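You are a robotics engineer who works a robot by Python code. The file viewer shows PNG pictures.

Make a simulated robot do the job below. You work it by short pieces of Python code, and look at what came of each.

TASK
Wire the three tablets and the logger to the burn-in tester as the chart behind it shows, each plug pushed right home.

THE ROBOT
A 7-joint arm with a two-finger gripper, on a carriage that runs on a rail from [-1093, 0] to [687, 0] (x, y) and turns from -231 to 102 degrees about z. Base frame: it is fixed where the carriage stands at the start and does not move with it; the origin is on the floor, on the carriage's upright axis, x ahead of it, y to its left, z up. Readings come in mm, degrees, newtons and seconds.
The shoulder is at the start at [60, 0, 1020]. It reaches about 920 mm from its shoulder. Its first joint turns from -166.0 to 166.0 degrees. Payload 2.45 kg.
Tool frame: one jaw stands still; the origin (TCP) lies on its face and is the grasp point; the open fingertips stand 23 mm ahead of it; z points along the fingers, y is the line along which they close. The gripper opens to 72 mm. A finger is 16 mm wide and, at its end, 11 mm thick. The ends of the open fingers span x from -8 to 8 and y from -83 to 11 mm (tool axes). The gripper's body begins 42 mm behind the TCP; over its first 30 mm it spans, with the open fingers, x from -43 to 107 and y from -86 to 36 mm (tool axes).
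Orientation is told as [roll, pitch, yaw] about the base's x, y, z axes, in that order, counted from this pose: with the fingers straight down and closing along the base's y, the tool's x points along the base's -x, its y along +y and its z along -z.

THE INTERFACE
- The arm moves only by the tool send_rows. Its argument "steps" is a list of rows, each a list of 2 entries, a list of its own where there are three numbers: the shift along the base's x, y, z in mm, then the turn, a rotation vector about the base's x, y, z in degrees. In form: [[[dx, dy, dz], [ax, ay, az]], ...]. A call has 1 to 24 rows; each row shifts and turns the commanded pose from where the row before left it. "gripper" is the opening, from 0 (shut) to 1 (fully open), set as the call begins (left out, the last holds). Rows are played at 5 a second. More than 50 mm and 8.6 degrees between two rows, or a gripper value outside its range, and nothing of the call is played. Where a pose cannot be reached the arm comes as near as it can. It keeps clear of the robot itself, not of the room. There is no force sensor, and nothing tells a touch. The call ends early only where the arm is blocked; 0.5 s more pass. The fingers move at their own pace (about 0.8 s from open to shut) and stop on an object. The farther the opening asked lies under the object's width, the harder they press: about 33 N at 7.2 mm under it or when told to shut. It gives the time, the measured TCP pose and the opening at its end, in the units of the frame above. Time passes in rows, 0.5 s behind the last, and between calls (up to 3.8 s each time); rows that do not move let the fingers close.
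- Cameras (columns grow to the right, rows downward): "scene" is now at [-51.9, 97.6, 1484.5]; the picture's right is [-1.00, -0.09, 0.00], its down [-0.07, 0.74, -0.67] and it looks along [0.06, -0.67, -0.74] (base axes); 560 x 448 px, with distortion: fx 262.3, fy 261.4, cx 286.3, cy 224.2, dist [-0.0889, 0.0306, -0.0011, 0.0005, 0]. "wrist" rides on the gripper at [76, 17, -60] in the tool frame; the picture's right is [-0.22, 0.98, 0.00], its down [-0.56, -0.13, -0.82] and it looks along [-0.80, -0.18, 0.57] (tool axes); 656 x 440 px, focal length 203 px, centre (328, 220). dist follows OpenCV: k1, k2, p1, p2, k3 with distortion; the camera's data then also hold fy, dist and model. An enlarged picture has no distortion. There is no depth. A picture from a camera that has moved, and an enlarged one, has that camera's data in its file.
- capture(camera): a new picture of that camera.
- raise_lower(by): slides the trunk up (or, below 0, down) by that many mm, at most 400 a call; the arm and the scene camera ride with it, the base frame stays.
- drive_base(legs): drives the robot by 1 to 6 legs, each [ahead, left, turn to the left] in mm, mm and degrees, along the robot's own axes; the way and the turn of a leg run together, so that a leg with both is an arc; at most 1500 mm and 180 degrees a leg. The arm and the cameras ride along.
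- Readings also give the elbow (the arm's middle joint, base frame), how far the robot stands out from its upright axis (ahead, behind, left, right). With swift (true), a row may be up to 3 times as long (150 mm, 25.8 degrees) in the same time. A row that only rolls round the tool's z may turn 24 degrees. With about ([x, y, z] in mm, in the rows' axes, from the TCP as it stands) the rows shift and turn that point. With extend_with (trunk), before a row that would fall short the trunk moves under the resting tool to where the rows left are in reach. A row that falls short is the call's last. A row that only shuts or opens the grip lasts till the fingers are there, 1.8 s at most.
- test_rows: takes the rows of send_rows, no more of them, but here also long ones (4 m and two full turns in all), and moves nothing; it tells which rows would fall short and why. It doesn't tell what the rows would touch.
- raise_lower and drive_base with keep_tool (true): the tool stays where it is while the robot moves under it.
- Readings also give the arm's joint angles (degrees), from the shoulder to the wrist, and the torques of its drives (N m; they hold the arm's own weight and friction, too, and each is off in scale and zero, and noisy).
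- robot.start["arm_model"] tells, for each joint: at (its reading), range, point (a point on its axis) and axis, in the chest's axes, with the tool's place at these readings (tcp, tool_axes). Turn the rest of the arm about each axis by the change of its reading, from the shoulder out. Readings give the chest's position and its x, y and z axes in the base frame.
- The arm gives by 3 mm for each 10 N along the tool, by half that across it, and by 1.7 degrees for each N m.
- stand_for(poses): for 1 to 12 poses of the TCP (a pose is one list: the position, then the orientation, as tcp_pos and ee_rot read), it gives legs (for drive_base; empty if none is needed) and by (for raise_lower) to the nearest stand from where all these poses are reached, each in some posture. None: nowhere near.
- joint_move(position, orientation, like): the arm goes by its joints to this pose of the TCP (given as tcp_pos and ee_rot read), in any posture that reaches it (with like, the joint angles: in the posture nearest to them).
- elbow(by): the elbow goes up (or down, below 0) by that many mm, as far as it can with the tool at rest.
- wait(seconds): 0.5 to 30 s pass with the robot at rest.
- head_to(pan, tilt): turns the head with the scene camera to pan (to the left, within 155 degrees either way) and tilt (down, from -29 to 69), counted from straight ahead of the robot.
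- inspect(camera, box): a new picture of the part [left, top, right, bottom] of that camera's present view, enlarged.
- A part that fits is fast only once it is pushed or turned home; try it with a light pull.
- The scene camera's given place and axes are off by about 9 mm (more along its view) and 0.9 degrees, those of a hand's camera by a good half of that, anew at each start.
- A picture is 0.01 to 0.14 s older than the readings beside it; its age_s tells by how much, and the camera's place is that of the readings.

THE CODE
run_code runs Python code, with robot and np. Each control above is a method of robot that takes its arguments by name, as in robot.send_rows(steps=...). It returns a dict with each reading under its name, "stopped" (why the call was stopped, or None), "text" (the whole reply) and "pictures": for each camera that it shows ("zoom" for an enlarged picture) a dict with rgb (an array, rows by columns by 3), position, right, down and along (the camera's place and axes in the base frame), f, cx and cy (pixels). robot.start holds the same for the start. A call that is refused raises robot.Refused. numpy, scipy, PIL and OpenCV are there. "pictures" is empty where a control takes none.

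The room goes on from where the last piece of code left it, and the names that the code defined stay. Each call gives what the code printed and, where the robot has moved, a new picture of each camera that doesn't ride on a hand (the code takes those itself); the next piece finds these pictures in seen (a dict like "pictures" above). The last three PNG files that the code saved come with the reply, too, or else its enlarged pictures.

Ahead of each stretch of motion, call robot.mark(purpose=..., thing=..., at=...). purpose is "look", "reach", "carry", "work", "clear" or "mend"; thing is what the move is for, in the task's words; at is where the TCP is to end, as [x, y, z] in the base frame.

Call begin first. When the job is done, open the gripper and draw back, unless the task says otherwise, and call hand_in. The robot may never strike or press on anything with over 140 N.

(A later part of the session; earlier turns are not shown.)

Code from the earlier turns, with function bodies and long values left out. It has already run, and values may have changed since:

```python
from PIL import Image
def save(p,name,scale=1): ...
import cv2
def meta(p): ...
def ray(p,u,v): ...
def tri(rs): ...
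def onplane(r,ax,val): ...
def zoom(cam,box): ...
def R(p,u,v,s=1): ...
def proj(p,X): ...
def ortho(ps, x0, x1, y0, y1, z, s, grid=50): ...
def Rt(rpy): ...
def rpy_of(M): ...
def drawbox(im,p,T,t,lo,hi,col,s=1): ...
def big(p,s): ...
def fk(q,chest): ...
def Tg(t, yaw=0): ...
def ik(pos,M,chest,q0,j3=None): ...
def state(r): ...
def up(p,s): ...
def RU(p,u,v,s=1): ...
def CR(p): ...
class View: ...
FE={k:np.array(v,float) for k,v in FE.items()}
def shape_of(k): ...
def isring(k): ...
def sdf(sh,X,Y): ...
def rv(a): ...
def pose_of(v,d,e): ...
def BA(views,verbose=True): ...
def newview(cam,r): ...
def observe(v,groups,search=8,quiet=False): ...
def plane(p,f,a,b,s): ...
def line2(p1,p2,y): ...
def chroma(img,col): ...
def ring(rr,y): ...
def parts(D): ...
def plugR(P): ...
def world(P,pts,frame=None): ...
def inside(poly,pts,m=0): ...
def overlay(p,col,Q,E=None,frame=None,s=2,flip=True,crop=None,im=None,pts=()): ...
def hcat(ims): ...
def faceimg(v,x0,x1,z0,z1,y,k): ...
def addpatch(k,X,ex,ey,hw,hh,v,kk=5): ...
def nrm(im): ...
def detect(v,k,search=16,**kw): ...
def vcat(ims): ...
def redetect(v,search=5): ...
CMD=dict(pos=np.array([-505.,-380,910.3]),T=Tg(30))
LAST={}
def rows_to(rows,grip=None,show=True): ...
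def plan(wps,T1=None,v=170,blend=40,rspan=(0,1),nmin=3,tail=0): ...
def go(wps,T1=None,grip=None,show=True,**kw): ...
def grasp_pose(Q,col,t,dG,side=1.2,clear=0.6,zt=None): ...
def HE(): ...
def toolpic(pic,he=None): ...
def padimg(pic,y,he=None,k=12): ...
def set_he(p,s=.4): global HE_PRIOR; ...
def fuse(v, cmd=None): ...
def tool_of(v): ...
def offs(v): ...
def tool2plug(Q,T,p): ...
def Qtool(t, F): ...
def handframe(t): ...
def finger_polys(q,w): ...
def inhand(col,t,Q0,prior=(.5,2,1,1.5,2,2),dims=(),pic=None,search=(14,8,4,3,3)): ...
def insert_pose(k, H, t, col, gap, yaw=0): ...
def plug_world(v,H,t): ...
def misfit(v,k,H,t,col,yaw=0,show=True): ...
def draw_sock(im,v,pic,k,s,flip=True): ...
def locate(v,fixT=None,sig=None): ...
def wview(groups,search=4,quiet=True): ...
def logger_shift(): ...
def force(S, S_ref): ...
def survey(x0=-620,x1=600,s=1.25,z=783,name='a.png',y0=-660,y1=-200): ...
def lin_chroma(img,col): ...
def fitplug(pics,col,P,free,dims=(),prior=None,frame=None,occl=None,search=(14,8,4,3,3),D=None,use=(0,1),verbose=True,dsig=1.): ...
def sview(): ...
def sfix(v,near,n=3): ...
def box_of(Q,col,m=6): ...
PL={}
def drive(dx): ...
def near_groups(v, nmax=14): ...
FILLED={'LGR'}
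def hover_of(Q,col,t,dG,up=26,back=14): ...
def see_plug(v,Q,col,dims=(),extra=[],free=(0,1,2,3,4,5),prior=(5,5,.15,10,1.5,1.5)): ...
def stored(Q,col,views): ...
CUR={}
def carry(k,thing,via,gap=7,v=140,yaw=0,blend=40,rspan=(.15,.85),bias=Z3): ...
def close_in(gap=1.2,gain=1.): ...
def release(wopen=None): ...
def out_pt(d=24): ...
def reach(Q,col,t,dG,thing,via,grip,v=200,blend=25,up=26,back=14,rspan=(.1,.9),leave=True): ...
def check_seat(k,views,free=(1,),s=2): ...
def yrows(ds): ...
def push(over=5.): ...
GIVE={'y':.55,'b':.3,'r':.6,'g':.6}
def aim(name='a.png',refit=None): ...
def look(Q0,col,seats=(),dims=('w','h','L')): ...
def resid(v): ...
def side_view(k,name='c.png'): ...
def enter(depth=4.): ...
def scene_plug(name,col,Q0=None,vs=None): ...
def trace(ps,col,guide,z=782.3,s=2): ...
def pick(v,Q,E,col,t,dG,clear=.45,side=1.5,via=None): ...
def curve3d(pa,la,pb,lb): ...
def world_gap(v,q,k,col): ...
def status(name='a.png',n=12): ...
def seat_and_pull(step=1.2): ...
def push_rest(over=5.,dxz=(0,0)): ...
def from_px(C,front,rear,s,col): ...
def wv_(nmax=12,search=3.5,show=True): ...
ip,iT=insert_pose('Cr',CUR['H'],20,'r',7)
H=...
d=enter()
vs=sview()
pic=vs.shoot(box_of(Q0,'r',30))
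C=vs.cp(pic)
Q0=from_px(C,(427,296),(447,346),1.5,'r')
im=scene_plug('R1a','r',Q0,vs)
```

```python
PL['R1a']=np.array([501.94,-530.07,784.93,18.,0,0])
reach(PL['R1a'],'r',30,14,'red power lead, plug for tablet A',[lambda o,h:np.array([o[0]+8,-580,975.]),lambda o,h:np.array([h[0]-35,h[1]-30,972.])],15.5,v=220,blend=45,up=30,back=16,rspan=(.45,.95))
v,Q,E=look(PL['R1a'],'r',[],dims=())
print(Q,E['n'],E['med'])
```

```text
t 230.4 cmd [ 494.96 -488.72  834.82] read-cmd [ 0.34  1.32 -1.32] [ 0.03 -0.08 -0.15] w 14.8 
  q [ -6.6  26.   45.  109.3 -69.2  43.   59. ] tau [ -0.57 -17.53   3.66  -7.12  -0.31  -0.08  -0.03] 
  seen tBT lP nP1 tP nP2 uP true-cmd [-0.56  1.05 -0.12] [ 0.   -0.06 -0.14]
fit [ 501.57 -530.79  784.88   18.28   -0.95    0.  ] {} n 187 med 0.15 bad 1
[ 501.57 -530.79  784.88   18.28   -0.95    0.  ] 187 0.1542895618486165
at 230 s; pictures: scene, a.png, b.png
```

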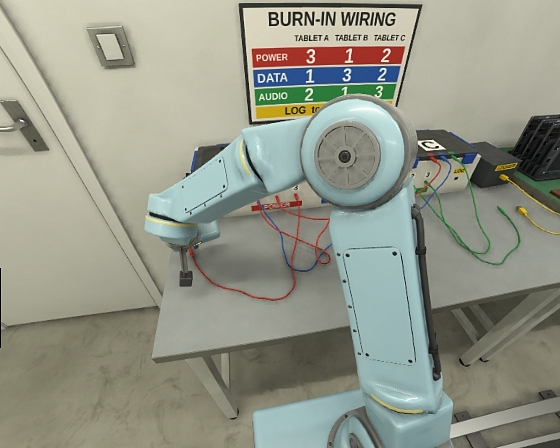

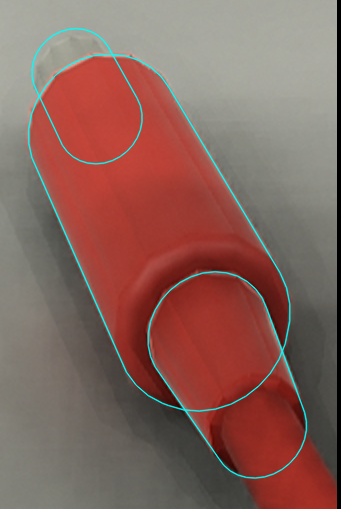

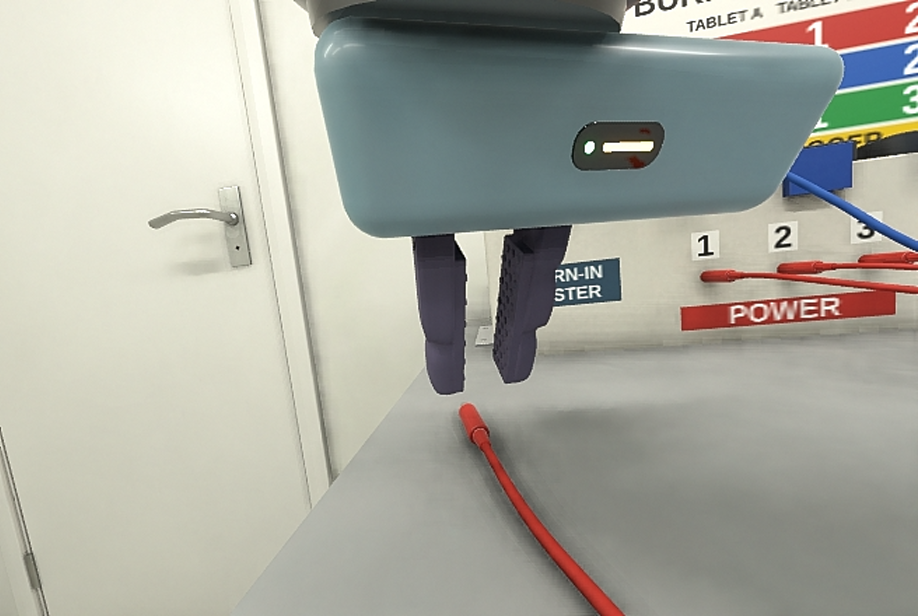

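```python
pick(v,Q,E,'r',30,14,clear=.4)
assert abs(LAST['S']['w']-7.6)<.6
carry('Ar','red power plug to tablet A',[lambda p,ip:np.array([p[0]-20,p[1]-15,925.]),lambda p,ip:ip+[8,22,6]],v=150,blend=50,rspan=(.1,.7))
v=aim(); Image.fromarray(up(v.pics[0],1.4)).save('b.png')
```

```text
t 232.3 cmd [ 499.99 -505.8   804.74] read-cmd [-0.79  1.7   0.36] [ 0.   -0.06 -0.12] w 7.6 
  q [ -9.2  29.9  41.5 108.4 -73.6  40.4  62.9] tau [  0.03 -19.14   3.84  -6.58  -0.4   -0.08   0.  ] 
  seen lP tP uP true-cmd [-1.06  1.08 -0.12] [ 0.   -0.1  -0.06]
fit [ -4.35 -25.6  -19.29  -0.27  -1.27   0.  ] {} n 81 med 0.33 bad 4
  expected [ -4.18 -25.57 -19.74   0.    -0.93   0.  ] side gap was 1.08 tip over table 0.40
t 234.9 cmd [ 376.68 -602.53  938.26] read-cmd [-1.08  1.23 -0.66] [0.03 0.09 0.06] w 7.6 
  q [  5.6  25.1  42.7  89.  -57.2  60.6  34.4] tau [  0.26 -18.36   3.76  -7.74  -0.4   -0.42  -0.03] 
dropped Ag 5.9
  seen nP3 tBT nP1 nP2 lP tP nD1 nD2 tD true-cmd [-1.37  0.69 -0.29] [-0.05  0.    0.11]
fit [ -4.31 -25.6  -19.24  -0.21  -1.42   0.  ] {} n 73 med 0.29 bad 1
  tip-socket [-1.31  7.67 -0.21] angles [ 0.07 -0.38  0.  ]
at 235 s; pictures: scene, a.png, b.png
```

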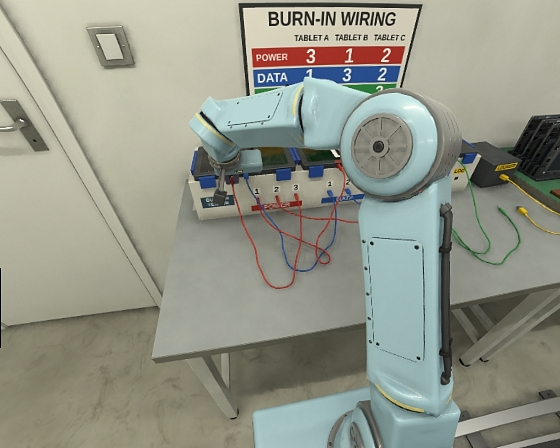

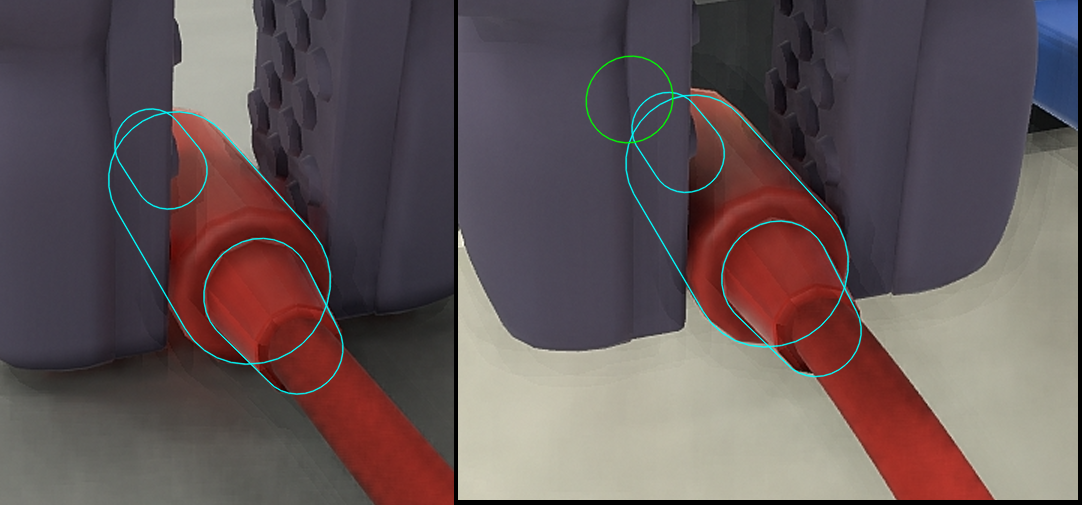

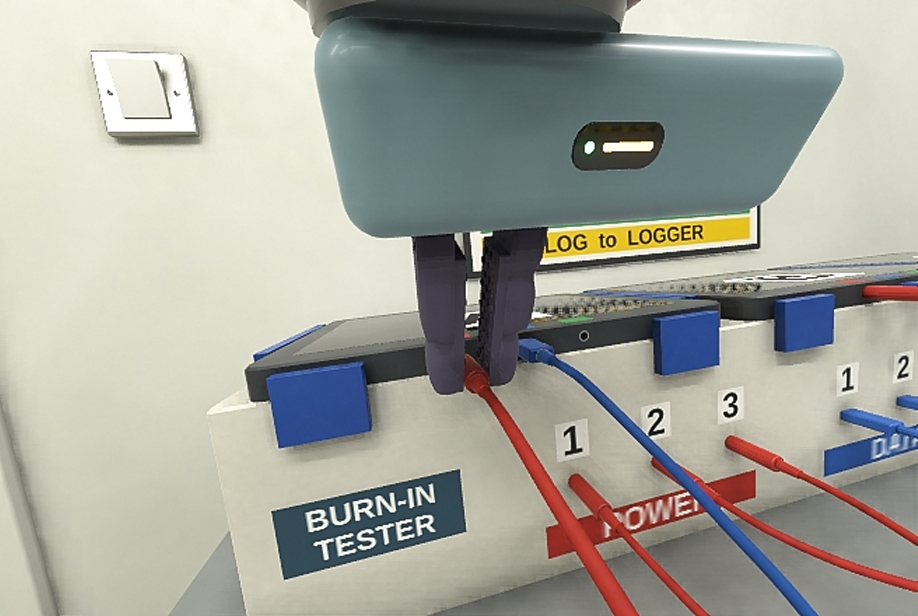

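```python
vA=v
close_in(1.5); v=aim()
print({k:FE[k] for k in ['Ar','Ab','Ag','Br','Bb','Bg','Cr','Cb','Cg','LOG']})
```

```text
dropped Ag 5.3
  seen nP3 tBT nP1 lP tP nD1 tD true-cmd [-1.09  1.93  0.09] [-0.12  0.07  0.1 ]
fit [ -4.35 -25.6  -19.22  -0.32  -1.49   0.  ] {} n 76 med 0.30 bad 1
  tip-socket [0.25 2.71 0.42] angles [ 0.06 -0.45  0.07]
{'Ar': array([ 372.46, -643.35,  918.4 ]), 'Ab': array([ 336.48, -643.36,  918.37]), 'Ag': array([ 300.41, -643.26,  918.44]), 'Br': array([  82.58, -643.51,  918.27]), 'Bb': array([  46.62, -643.65,  918.15]), 'Bg': array([  10.66, -643.79,  917.97]), 'Cr': array([-207.39, -643.73,  917.98]), 'Cb': array([-243.36, -643.75,  917.96]), 'Cg': array([-279.38, -643.86,  917.94]), 'LOG': array([-333.3 , -642.98,  834.87])}
at 236 s; pictures: scene, a.png
```

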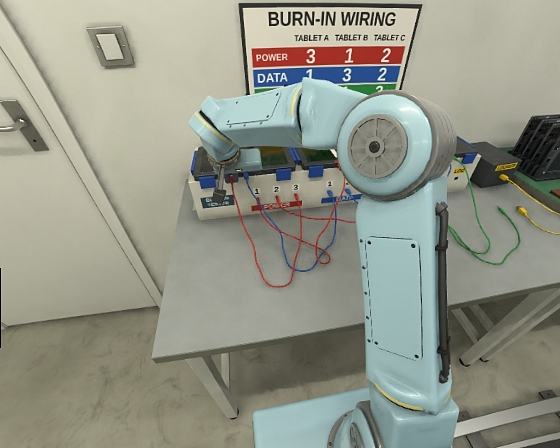

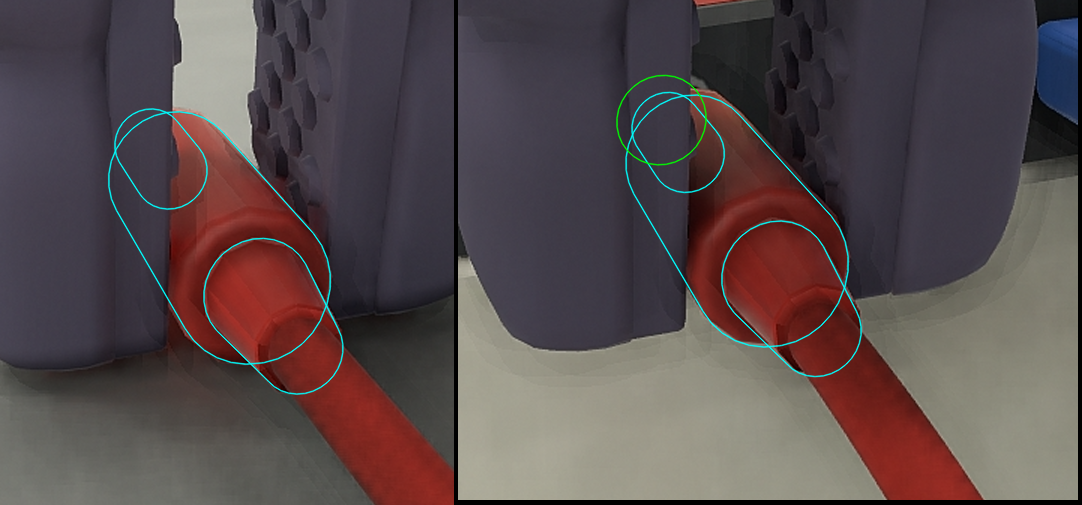

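```python
for w in (vA,v):
    d=detect(w,'Ag',4); print(d)
    X=d['X'] if 'X' in d else None
    if X is not None: print(X-FE['Ag'], 'ray',(X-w.p)/np.linalg.norm(X-w.p))
pic=v.shoot(np.array([FE['Ag']+[a,0,b] for a in(-25,45) for b in (-15,15)]))
im=v.patch(FE['Ag'],np.array([-1.,0,0]),np.array([0,0,-1.]),30,14,16,pic)
im=np.ascontiguousarray(im.astype(np.uint8)); h,wd=im.shape[:2]
cv2.line(im,(wd//2,0),(wd//2,h),(0,255,0),1);cv2.line(im,(0,h//2),(wd,h//2),(0,255,0),1)
Image.fromarray(im).save('a.png')
```

```text
{'xy': array([-0.44, -0.1 ]), 'sig': np.float64(0.0004268880449361376), 'sc': 0.8272932767868042, 'sym': 0.9783709049224854, 'X': array([ 299.86, -643.26,  918.35])}
[-0.55  0.   -0.09] ray [-0.54 -0.81 -0.22]
{'xy': array([-0.47, -0.11]), 'sig': np.float64(0.00043556597505284007), 'sc': 0.8351819515228271, 'sym': 0.9883913397789001, 'X': array([ 299.87, -643.26,  918.31])}
[-0.54  0.   -0.13] ray [-0.56 -0.8  -0.23]
at 236 s; pictures: a.png
```

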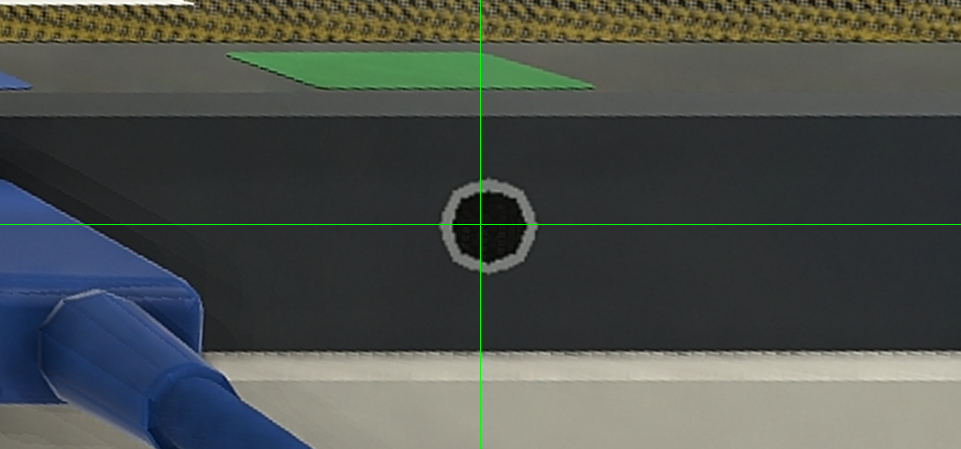

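```python
pic=v.shoot(np.array([FE['Ar']+[a,0,b] for a in(-9,9) for b in (-8,8)]))
kk=36
im=np.ascontiguousarray(v.patch(FE['Ar'],np.array([-1.,0,0]),np.array([0,0,-1.]),11,10,kk,pic).astype(np.uint8)); h,wd=im.shape[:2]
im=np.clip(im.astype(float)*1.8,0,255).astype(np.uint8)
sh=shape_of('Ar'); print(sh,shape_of('Ag'))
for r_ in (sh[1]/2,sh[1]/2+.7): cv2.circle(im,(wd//2,h//2),int(r_*kk),(0,255,0),1)
Image.fromarray(im).save('a.png'); print((FE['Ar']-v.p)/np.linalg.norm(FE['Ar']-v.p))
```

```text
('c', 7.0, 7.0) ('c', 4.8, 4.8)
[-0.16 -0.95 -0.27]
at 236 s; pictures: a.png
```

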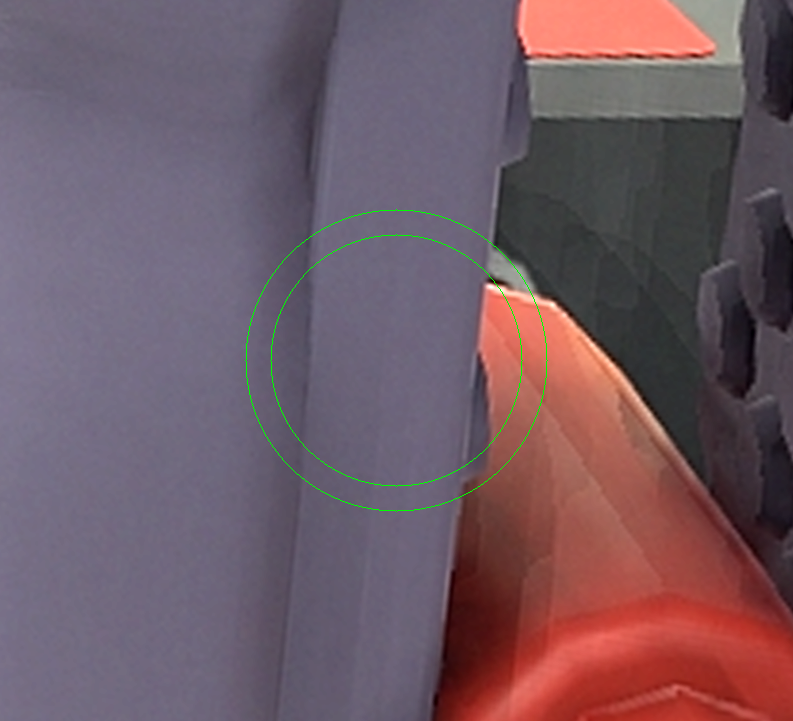

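```python
FE['Ar']=FE['Ar']+[-.3,0,0]; FE['Ag']=FE['Ag']+[-.45,0,-.1]
CUR['e']=(CUR['e']+[.3,0,0])*np.array([.85,1,.9])
d=enter(); assert d>2
push_rest(6.); seat_and_pull()
```

```text
front-socket [-0.44  6.08  0.16] slip [0.19 0.04 0.1  0.34 1.7 ] lag [-1.54  3.46  0.32] F [ 1.04 -1.95  1.33] n 7
    plug itself: gap 5.23 (n 74 med 0.42)
  tip depth 2.4 lag 1.5
dropped nP1 5.0
dropped nP1 5.0
  front-socket [-0.41 -1.39  0.27] slip [0.12 0.16 0.14 0.11 1.66] lag [-1.63  6.47  0.54] F [  2.75 -11.12   1.94] n 4
    plug itself: gap -2.44 (n 95 med 0.50)
dropped nP1 5.1
dropped nP1 5.1
  front-socket [-0.4  -1.39  0.27] slip [0.13 0.17 0.16 0.15 1.61] lag [-1.61  7.64  0.58] F [  2.77 -13.19   3.33] n 4
    plug itself: gap -2.49 (n 95 med 0.52)
dropped Ag 8.3
dropped Ag 8.3
  front-socket [-0.07 -2.45 -0.18] slip [0.16 0.16 0.16 0.18 1.58] lag [-1.22 -0.92 -0.04] F [0.08 5.27 0.82] n 5
    plug itself: gap -2.95 (n 90 med 0.32)
  PULL moved out -1.06
at 239 s; pictures: scene, b.png
```

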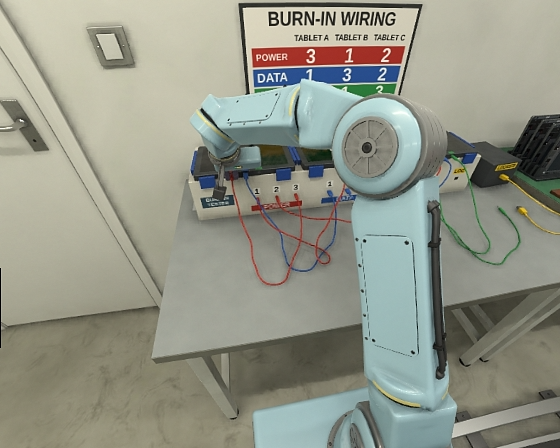

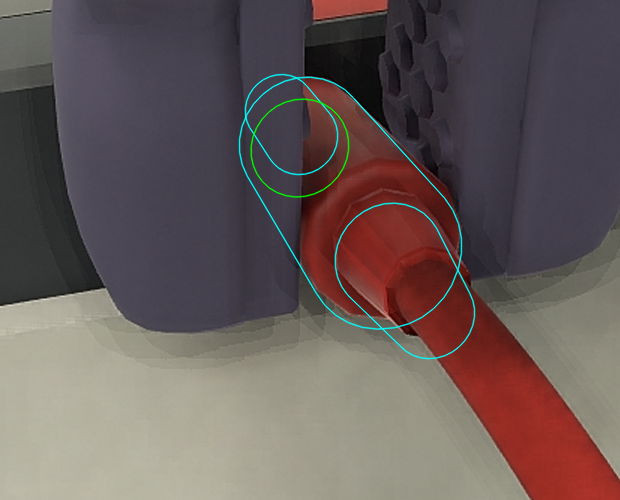

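```python
release()
vs=sview(); sfix(vs,np.array([-380,-610,790.]))
pic=vs.shoot(np.array([[x,y,783] for x in(-580,-250) for y in (-640,-300)])); C=vs.cp(pic); save(pic,'a.png',1.7)
print(PL['G3b'],[ (k,PL[k]) for k in PL if k[0] in 'Yy'])
w=wv_(); d=detect(w,'Ag',4); print(d['X']-FE['Ag'],(d['X']-w.p)/np.linalg.norm(d['X']-w.p))
Image.fromarray(up(w.pics[0],1.4)).save('b.png')
```

```text
[-433.55 -528.96  784.4   -10.93    0.      0.  ] []
dropped Ag 5.9
dropped Ag 5.9
  seen tBT nP1 lP nP3 nD1 true-cmd [-0.62  1.1  -0.17] [ 0.29 -0.11  0.05]
[0.85 0.   0.15] [-0.59 -0.77 -0.24]
at 239 s; pictures: scene, a.png, b.png
```

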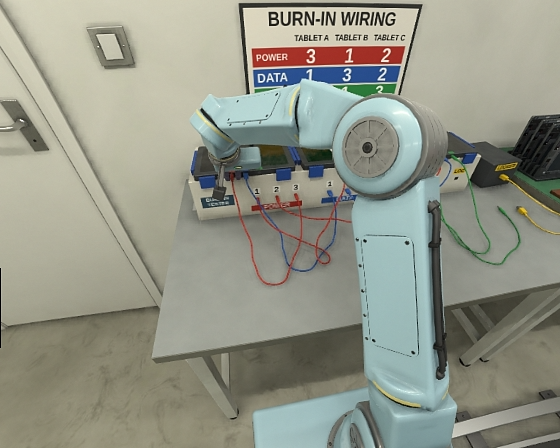

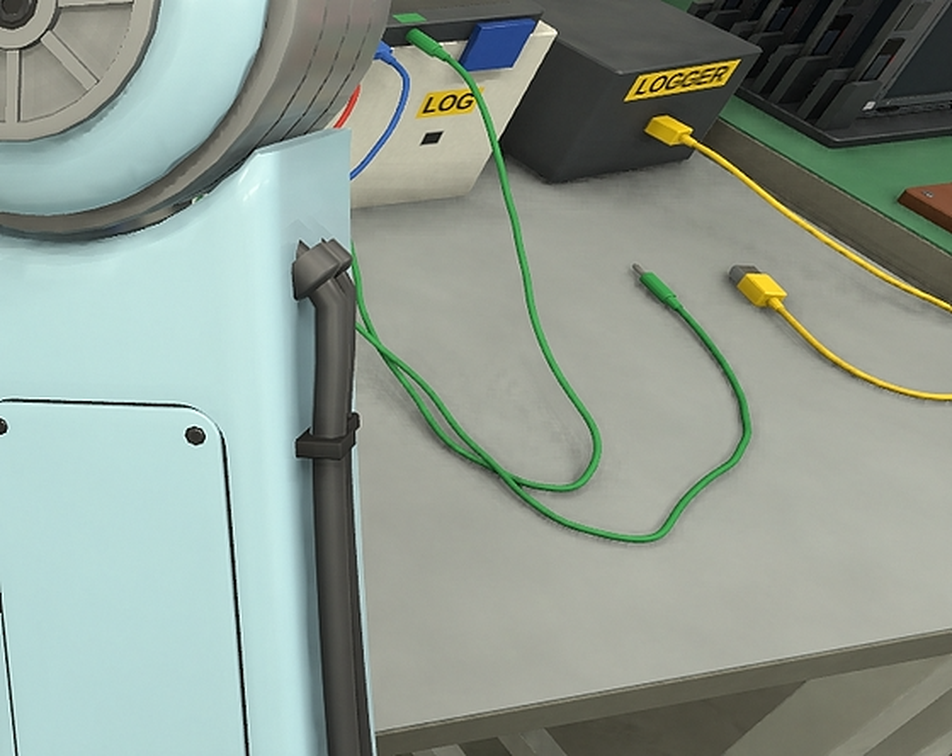

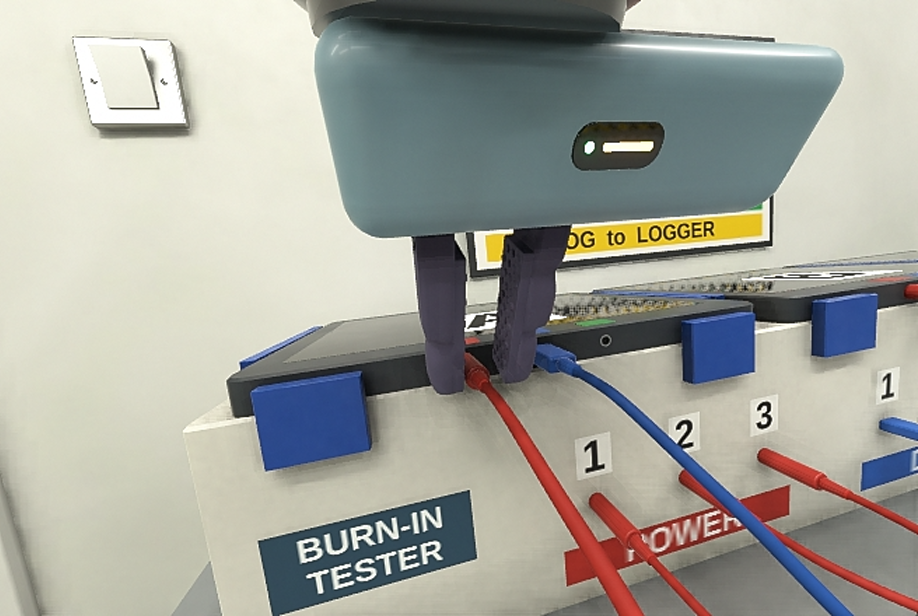

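```python
FILLED.add('Ag')   # keep it out of the landmarks while it is measured anew
obsAg=[(w.p.copy(),(d['X']-w.p)/np.linalg.norm(d['X']-w.p))]
Qg=np.array(PL['G3b'],float)
robot.mark(purpose='reach',thing='green audio lead, plug for tablet A',at=[float(a) for a in grasp_pose(Qg,'g',30,14)[0]])
o=out_pt(); go([o,[o[0]-15,-580,985]],None,v=150,blend=12)
def seeAg():
    w=wv_(); w.shoot(np.array([FE['Ag']+[a,0,b] for a in(-12,12) for b in (-10,10)])); d=detect(w,'Ag',4)
    if d: 
        print('Ag',d['X']-FE['Ag'],d['sym']); obsAg.append((w.p.copy(),(d['X']-w.p)/np.linalg.norm(d['X']-w.p)))
    return w
w1=seeAg()
r=drive(-170)
CMD['pos']=CMD['pos']+[ (LAST['S']['chest'][0]-2.8),0,0] if False else CMD['pos']
print(LAST['S']['pos'],CMD['pos'])
```

```text
t 240.5 cmd [ 364. -580.  985.] read-cmd [-1.2  0.7  0.3] [ 0.13 -0.09  0.05] w 14.7 
  q [  9.4  20.1  45.6  87.7 -53.2  65.9  27.7] tau [ -0.18 -16.08   2.91  -8.33  -0.58  -0.27  -0.1 ] 
  seen gAr gAb gAg nP2 nP3 tBT lP nD1 nD2 true-cmd [-1.04  1.79  0.01] [ 0.1  -0.14  0.01]
Ag [0.59 0.   0.09] 0.9830531477928162
chest [  3.1  -0.5 799.5] read-cmd [-0.4  1.5 -0.6] None
[ 193.6 -578.5  984.4] [ 194. -580.  985.]
at 242 s; pictures: scene, 1793_zoom.png, 1794_zoom.png, 1795_zoom.png
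```

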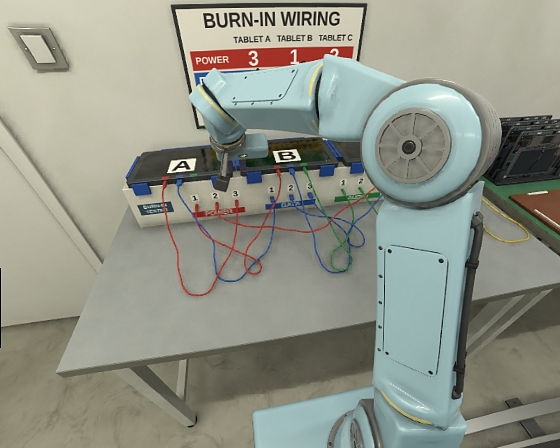

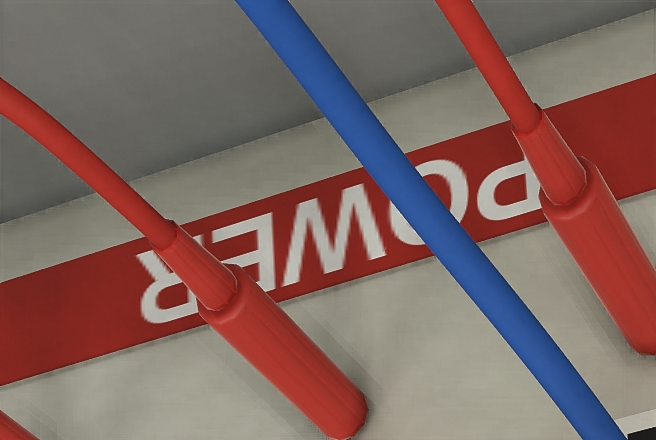

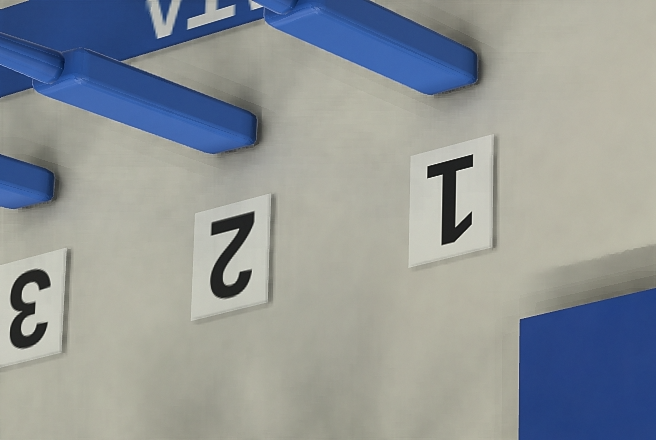

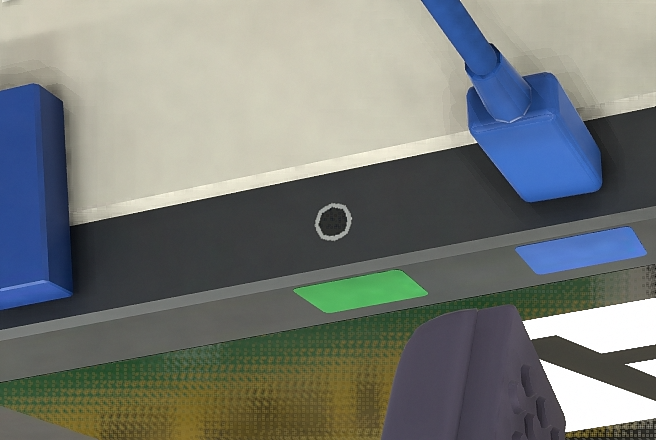

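```python
w2=seeAg()
A=np.zeros((3,3));b=np.zeros(3)
for p,d_ in obsAg:
    M=np.eye(3)-np.outer(d_,d_);A+=M;b+=M@p
Xa=np.linalg.solve(A,b);print(Xa,FE['Ag'],[np.linalg.norm(np.cross(Xa-p,d_)).round(2) for p,d_ in obsAg])
Image.fromarray(up(w2.pics[0],1.5)).save('b.png')
pic=robot.inspect(camera='scene',box=[140,140,400,320])['pictures']['zoom']
Image.fromarray(cv2.resize(pic['rgb'],None,fx=1.6,fy=1.6,interpolation=cv2.INTER_CUBIC)).save('a.png')
```

```text
seen nP3 nP2 gAg gAb LA gBr gBb LB nD1 nD2 nP1 gAr true-cmd [ 0.08  1.43 -0.49] [-0.11 -0.14  0.07]
Ag [ 0.44  0.   -0.02] 0.9881399869918823
[ 300.5  -643.5   918.31] [ 299.96 -643.26  918.34] [np.float64(0.13), np.float64(0.07), np.float64(0.1)]
at 242 s; pictures: b.png, a.png
```

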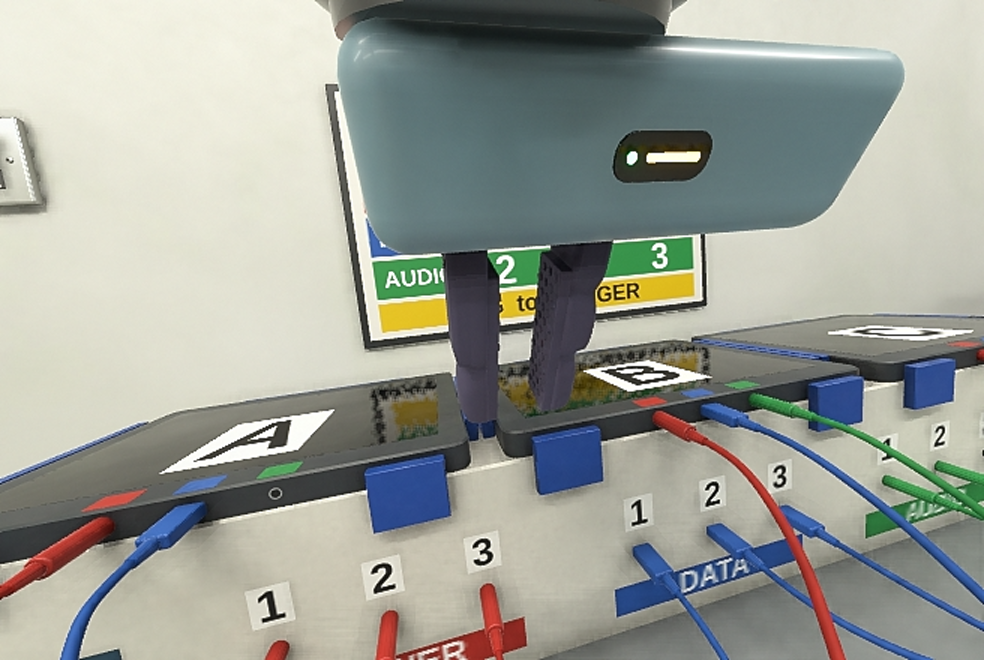

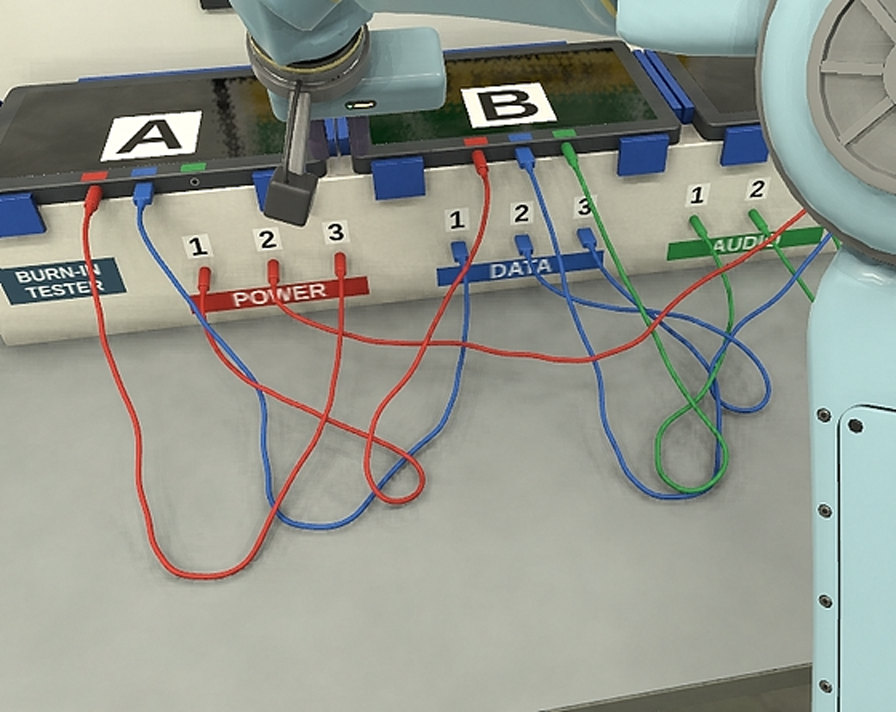

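```python
FE['Ag']=Xa.copy(); FILLED.discard('Ag')
Q0=from_px(C,(645,274),(672,300),1.7,'g'); print(Q0)
Qn,En=fitplug([C],'g',Q0,[0,1,3],search=(6,4,3,3)); a=overlay(C,'g',Qn,En,s=6,flip=False,crop=40)
Y0=from_px(C,(746,281),(776,296),1.7,'y'); print(Y0)
Yn,Ey=fitplug([C],'y',Y0,[0,1,3],search=(6,4,3,3)); b=overlay(C,'y',Yn,Ey,s=6,flip=False,crop=40)
Image.fromarray(hcat([a,b])).save('a.png')
```

```text
[-434.9  -531.94  784.42  -10.46    0.      0.  ]
fit [-433.89 -529.54  784.42  -11.72    0.      0.  ] {} n 21 med 0.28 bad 0
[-491.52 -511.22  786.3    17.41    0.      0.  ]
fit [-496.29 -511.64  786.3   -18.03    0.      0.  ] {} n 31 med 0.14 bad 0
at 242 s; pictures: a.png
```

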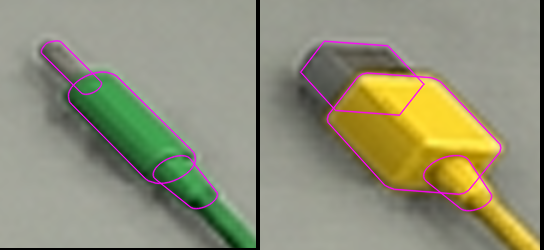

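```python
PL['G3b']=Qn; PL['Yb']=Yn
reach(PL['G3b'],'g',30,14,'green audio lead, plug for tablet A',[lambda o,h:np.array([h[0]+25,-535,980.])],14.5,v=240,blend=70,up=30,back=16,leave=False,rspan=(.3,.9))
v,Q,E=look(PL['G3b'],'g',[],dims=())
print(Q,E['n'],E['med'])
```

```text
t 246.2 cmd [-419.89 -489.78  834.82] read-cmd [-0.51  1.38  0.38] [-0.05 -0.25  0.17] w 14.7 
  q [ 77.1  35.5  41.4  92.6 -20.5  39.6 -37.8] tau [ -0.25 -21.     4.07  -7.07  -0.03  -0.58   0.02] 
  seen mLOG LOG nLOG rU nU3 true-cmd [-0.19  0.5  -0.25] [ 0.09 -0.36  0.07]
fit [-433.28 -528.56  784.61  -10.94   -0.13    0.  ] {} n 198 med 0.12 bad 0
[-433.28 -528.56  784.61  -10.94   -0.13    0.  ] 198 0.12152939497708401
at 246 s; pictures: scene, a.png, b.png
```

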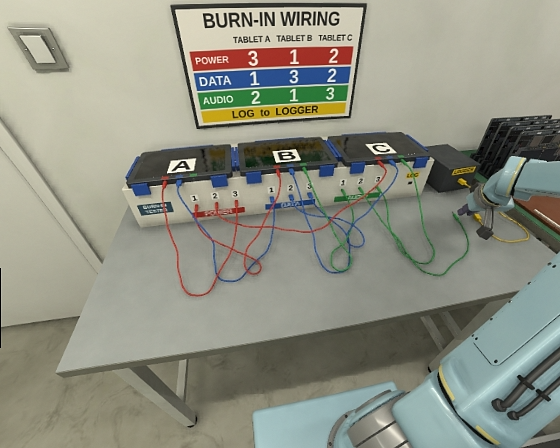

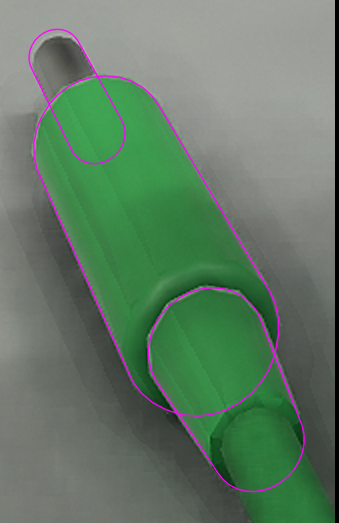

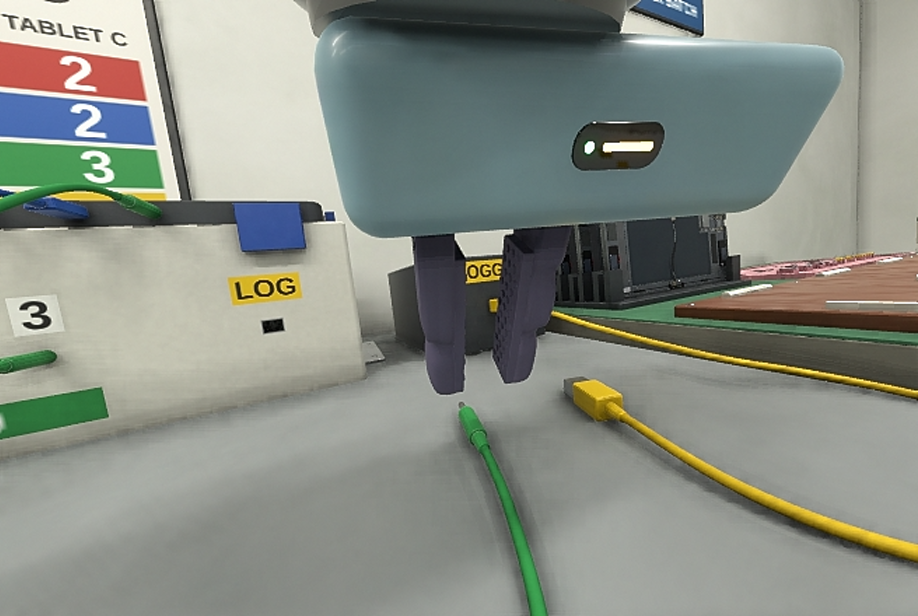

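```python
pic=robot.inspect(camera='scene',box=[290,140,480,292])['pictures']['zoom']
Image.fromarray(cv2.resize(pic['rgb'],None,fx=1.9,fy=1.9,interpolation=cv2.INTER_CUBIC)).save('a.png')
Yq,Ey,qy=see_plug(v,PL['Yb'],'y',('w','h','L'),prior=(5,5,.3,10,1.5,1.5))
Image.fromarray(overlay(qy,'y',Yq,Ey,crop=30)).save('b.png'); print(Yq)
```

```text
fit [-496.12 -511.09  786.15  -15.71   -0.12    0.08] {'w': 13.81, 'h': 11.92, 'L': 22.15} n 303 med 0.12 bad 0
[-496.12 -511.09  786.15  -15.71   -0.12    0.08]
at 246 s; pictures: a.png, b.png
```

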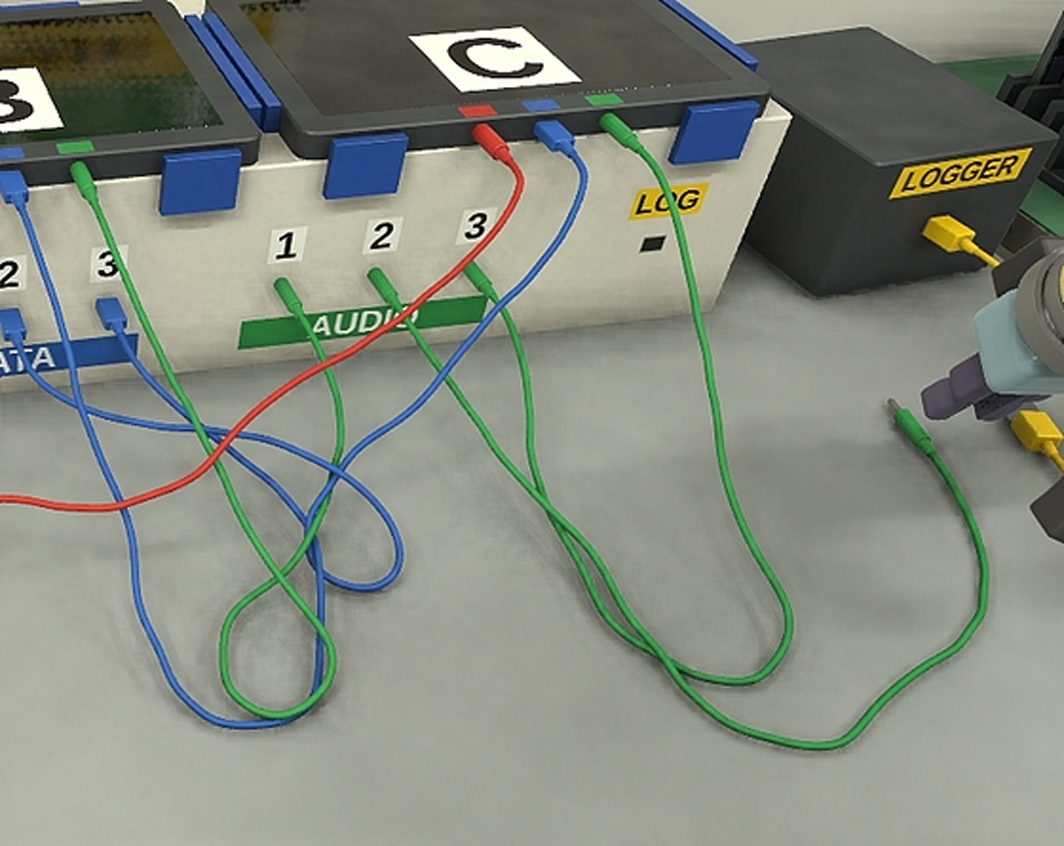

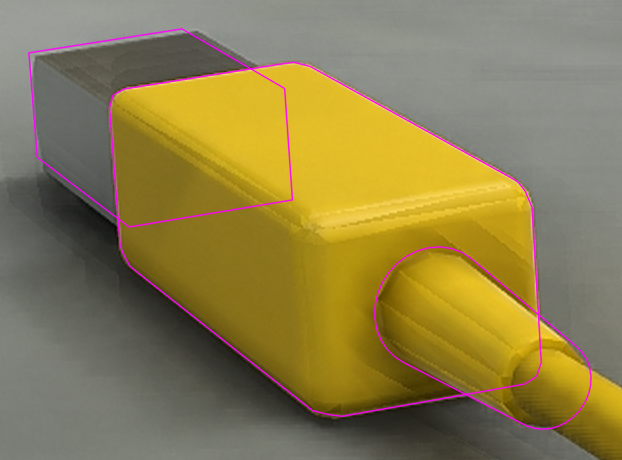

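```python
PL['Yb']=Yq.copy()
ims=[]
for box in ([378,220,402,244],[399,248,423,272]):
    pic=robot.inspect(camera='scene',box=box)['pictures']['zoom']; ims.append(pic['rgb'])
Image.fromarray(hcat(ims)).save('a.png')
pic=robot.inspect(camera='scene',box=[365,205,450,285])['pictures']['zoom']
Image.fromarray(cv2.resize(pic['rgb'],None,fx=2,fy=2,interpolation=cv2.INTER_CUBIC)).save('b.png')
```

```text
at 246 s; pictures: a.png, b.png
```

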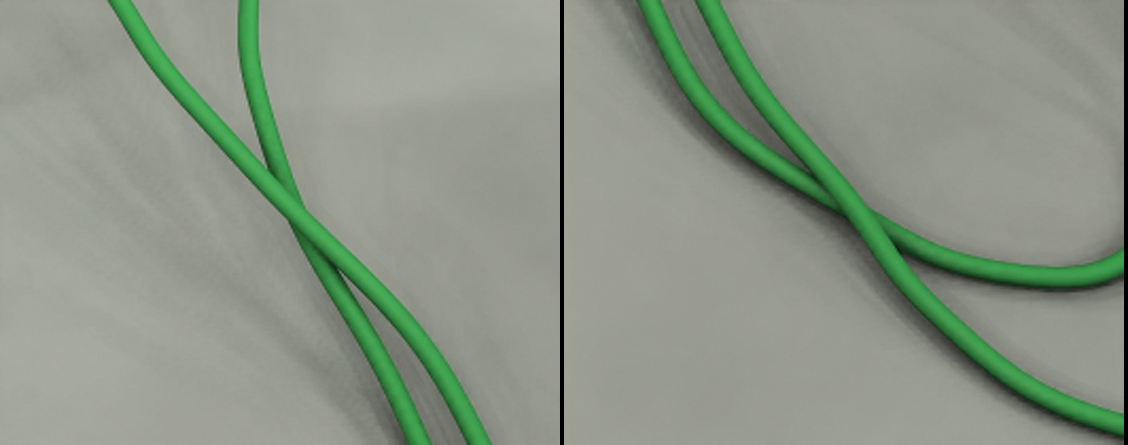

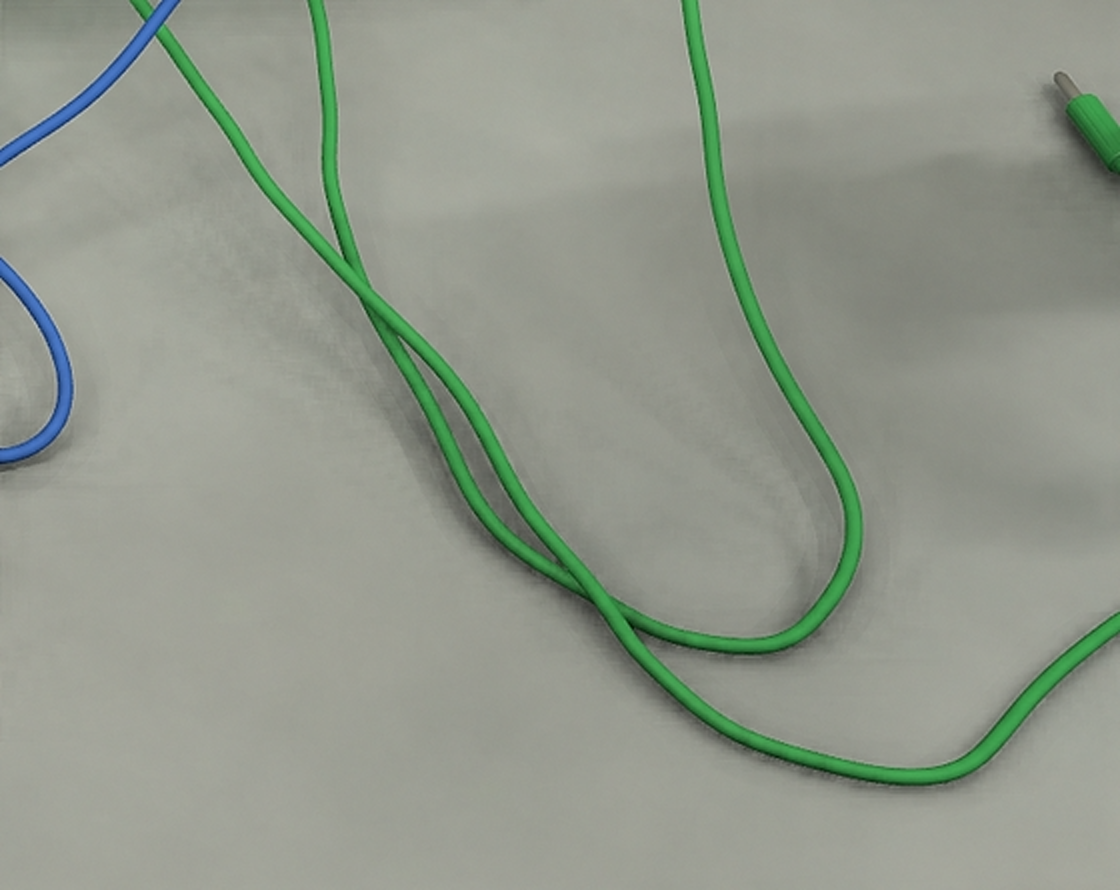

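```python
pick(v,Q,E,'g',30,14,clear=.35)
print(LAST['S']['w']); assert 5.5<LAST['S']['w']<7.6
H=CUR['H'].copy();H[3:]*=.7
ip,iT=insert_pose('Ag',H,30,'g',7); print(ip)
robot.mark(purpose='carry',thing='green audio plug to tablet A',at=[float(a) for a in ip])
p=CMD['pos']
go([[p[0]+5,-520,965],[-280,-545,980],[190,-560,978]],iT,v=190,blend=70,rspan=(.05,.5))
pic=robot.inspect(camera='scene',box=[170,130,430,320])['pictures']['zoom']
Image.fromarray(cv2.resize(pic['rgb'],None,fx=1.8,fy=1.8,interpolation=cv2.INTER_CUBIC)).save('a.png')
w=wv_(); Image.fromarray(up(w.pics[0],1.5)).save('b.png')
```

```text
t 248.2 cmd [-422.72 -505.07  804.82] read-cmd [-0.48  0.07  0.58] [ 0.32 -0.23  0.01] w 8.5 
  q [ 73.9  38.6  38.9  92.1 -21.6  35.9 -35.8] tau [ -0.36 -22.76   4.73  -7.09   0.03  -0.49   0.  ] 
  seen LOG mLOG nLOG rU true-cmd [-0.2  -0.52 -0.4 ] [ 0.2  -0.16  0.01]
fit [ -3.26 -24.8  -19.96  -0.28   0.23  -0.  ] {} n 73 med 0.40 bad 4
  expected [ -3.67 -24.55 -19.79   0.    -0.21   0.  ] side gap was 1.58 tip over table 0.19
8.5
Traceback (most recent call last):
  File "code127", line 2, in <module>
    print(LAST['S']['w']); assert 5.5<LAST['S']['w']<7.6
                                  ^^^^^^^^^^^^^^^^^^^^^^
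AssertionError
at 248 s; pictures: scene, 1829_zoom.png, 1830_zoom.png, 1831_zoom.png
```

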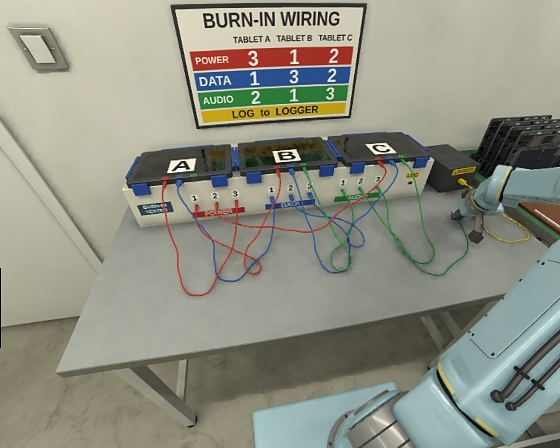

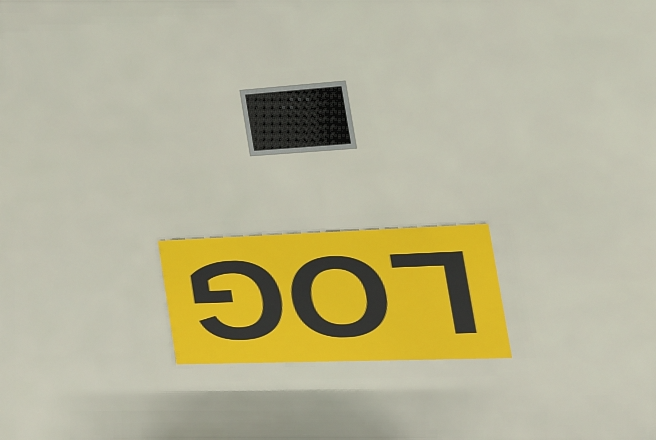

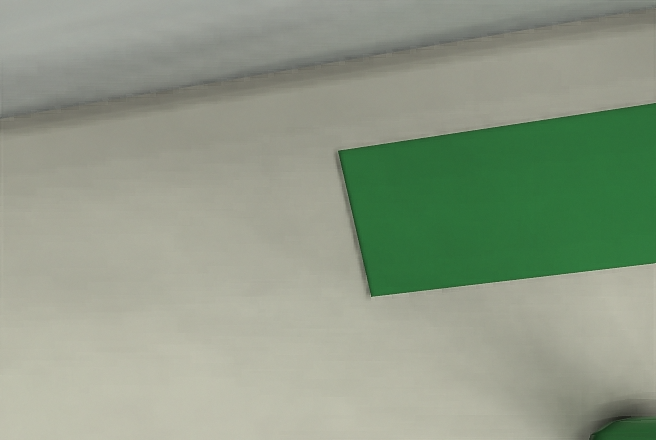

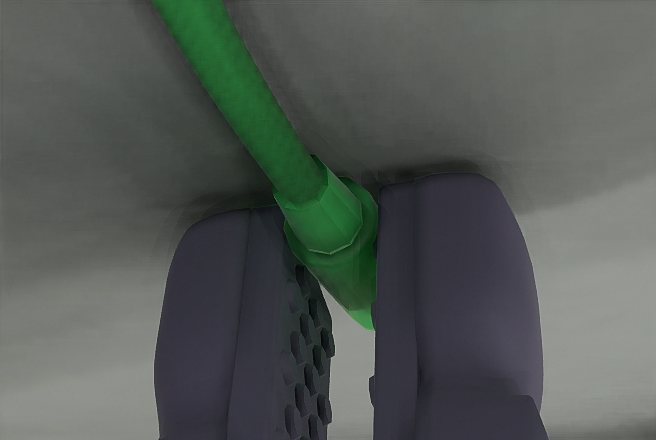

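```python
r=robot.capture(camera='wrist'); print(r['text'][:600])
H,q=inhand('g',30,CUR['H0'],prior=(.15,.2,.2,.25,.5,.01))
Image.fromarray(hcat([CUR['im'],overlay(q,'g',H,frame=handframe(30),s=1.5,crop=110)])).save('a.png'); print(GIVE)
```

```text
taken
fit [ -3.27 -24.8  -19.96  -0.28   0.23  -0.  ] {} n 72 med 0.39 bad 3
{'y': 0.55, 'b': 0.3, 'r': 0.45, 'g': 0.45}
at 248 s; pictures: a.png
```

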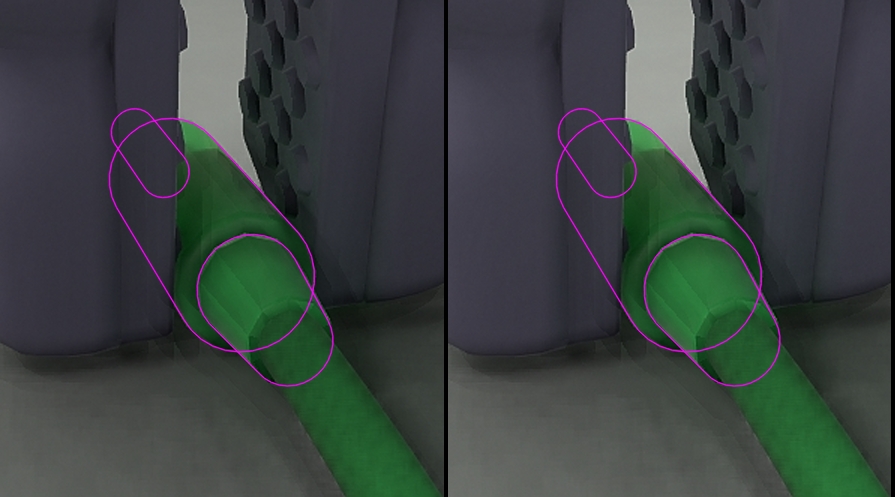

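```python
H=CUR['H'].copy();H[3:]*=.7
ip,iT=insert_pose('Ag',H,30,'g',7); print(ip)
robot.mark(purpose='carry',thing='green audio plug to tablet A',at=[float(a) for a in ip])
p=CMD['pos']
go([[p[0]+5,-520,965],[-280,-545,980],[190,-560,978]],iT,v=190,blend=70,rspan=(.05,.5))
pic=robot.inspect(camera='scene',box=[170,130,430,320])['pictures']['zoom']
Image.fromarray(cv2.resize(pic['rgb'],None,fx=1.8,fy=1.8,interpolation=cv2.INTER_CUBIC)).save('a.png')
w=wv_(); Image.fromarray(up(w.pics[0],1.5)).save('b.png')
```

```text
[ 303.93 -598.82  938.18]
t 253.2 cmd [ 190. -560.  978.] read-cmd [-0.3 -0.1  0.5] [ 0.11 -0.09  0.15] w 8.5 
  q [ 11.6  17.1  46.7  93.2 -51.4  61.7  30.3] tau [  0.63 -15.02   3.    -7.95  -0.41  -0.46  -0.04] 
  seen nP3 nP2 gBr gBb nD2 Ag gAg gAb LA nD1 nP1 uP true-cmd [ 0.2   0.5  -0.43] [-0.03 -0.14  0.18]
at 254 s; pictures: scene, a.png, b.png
```

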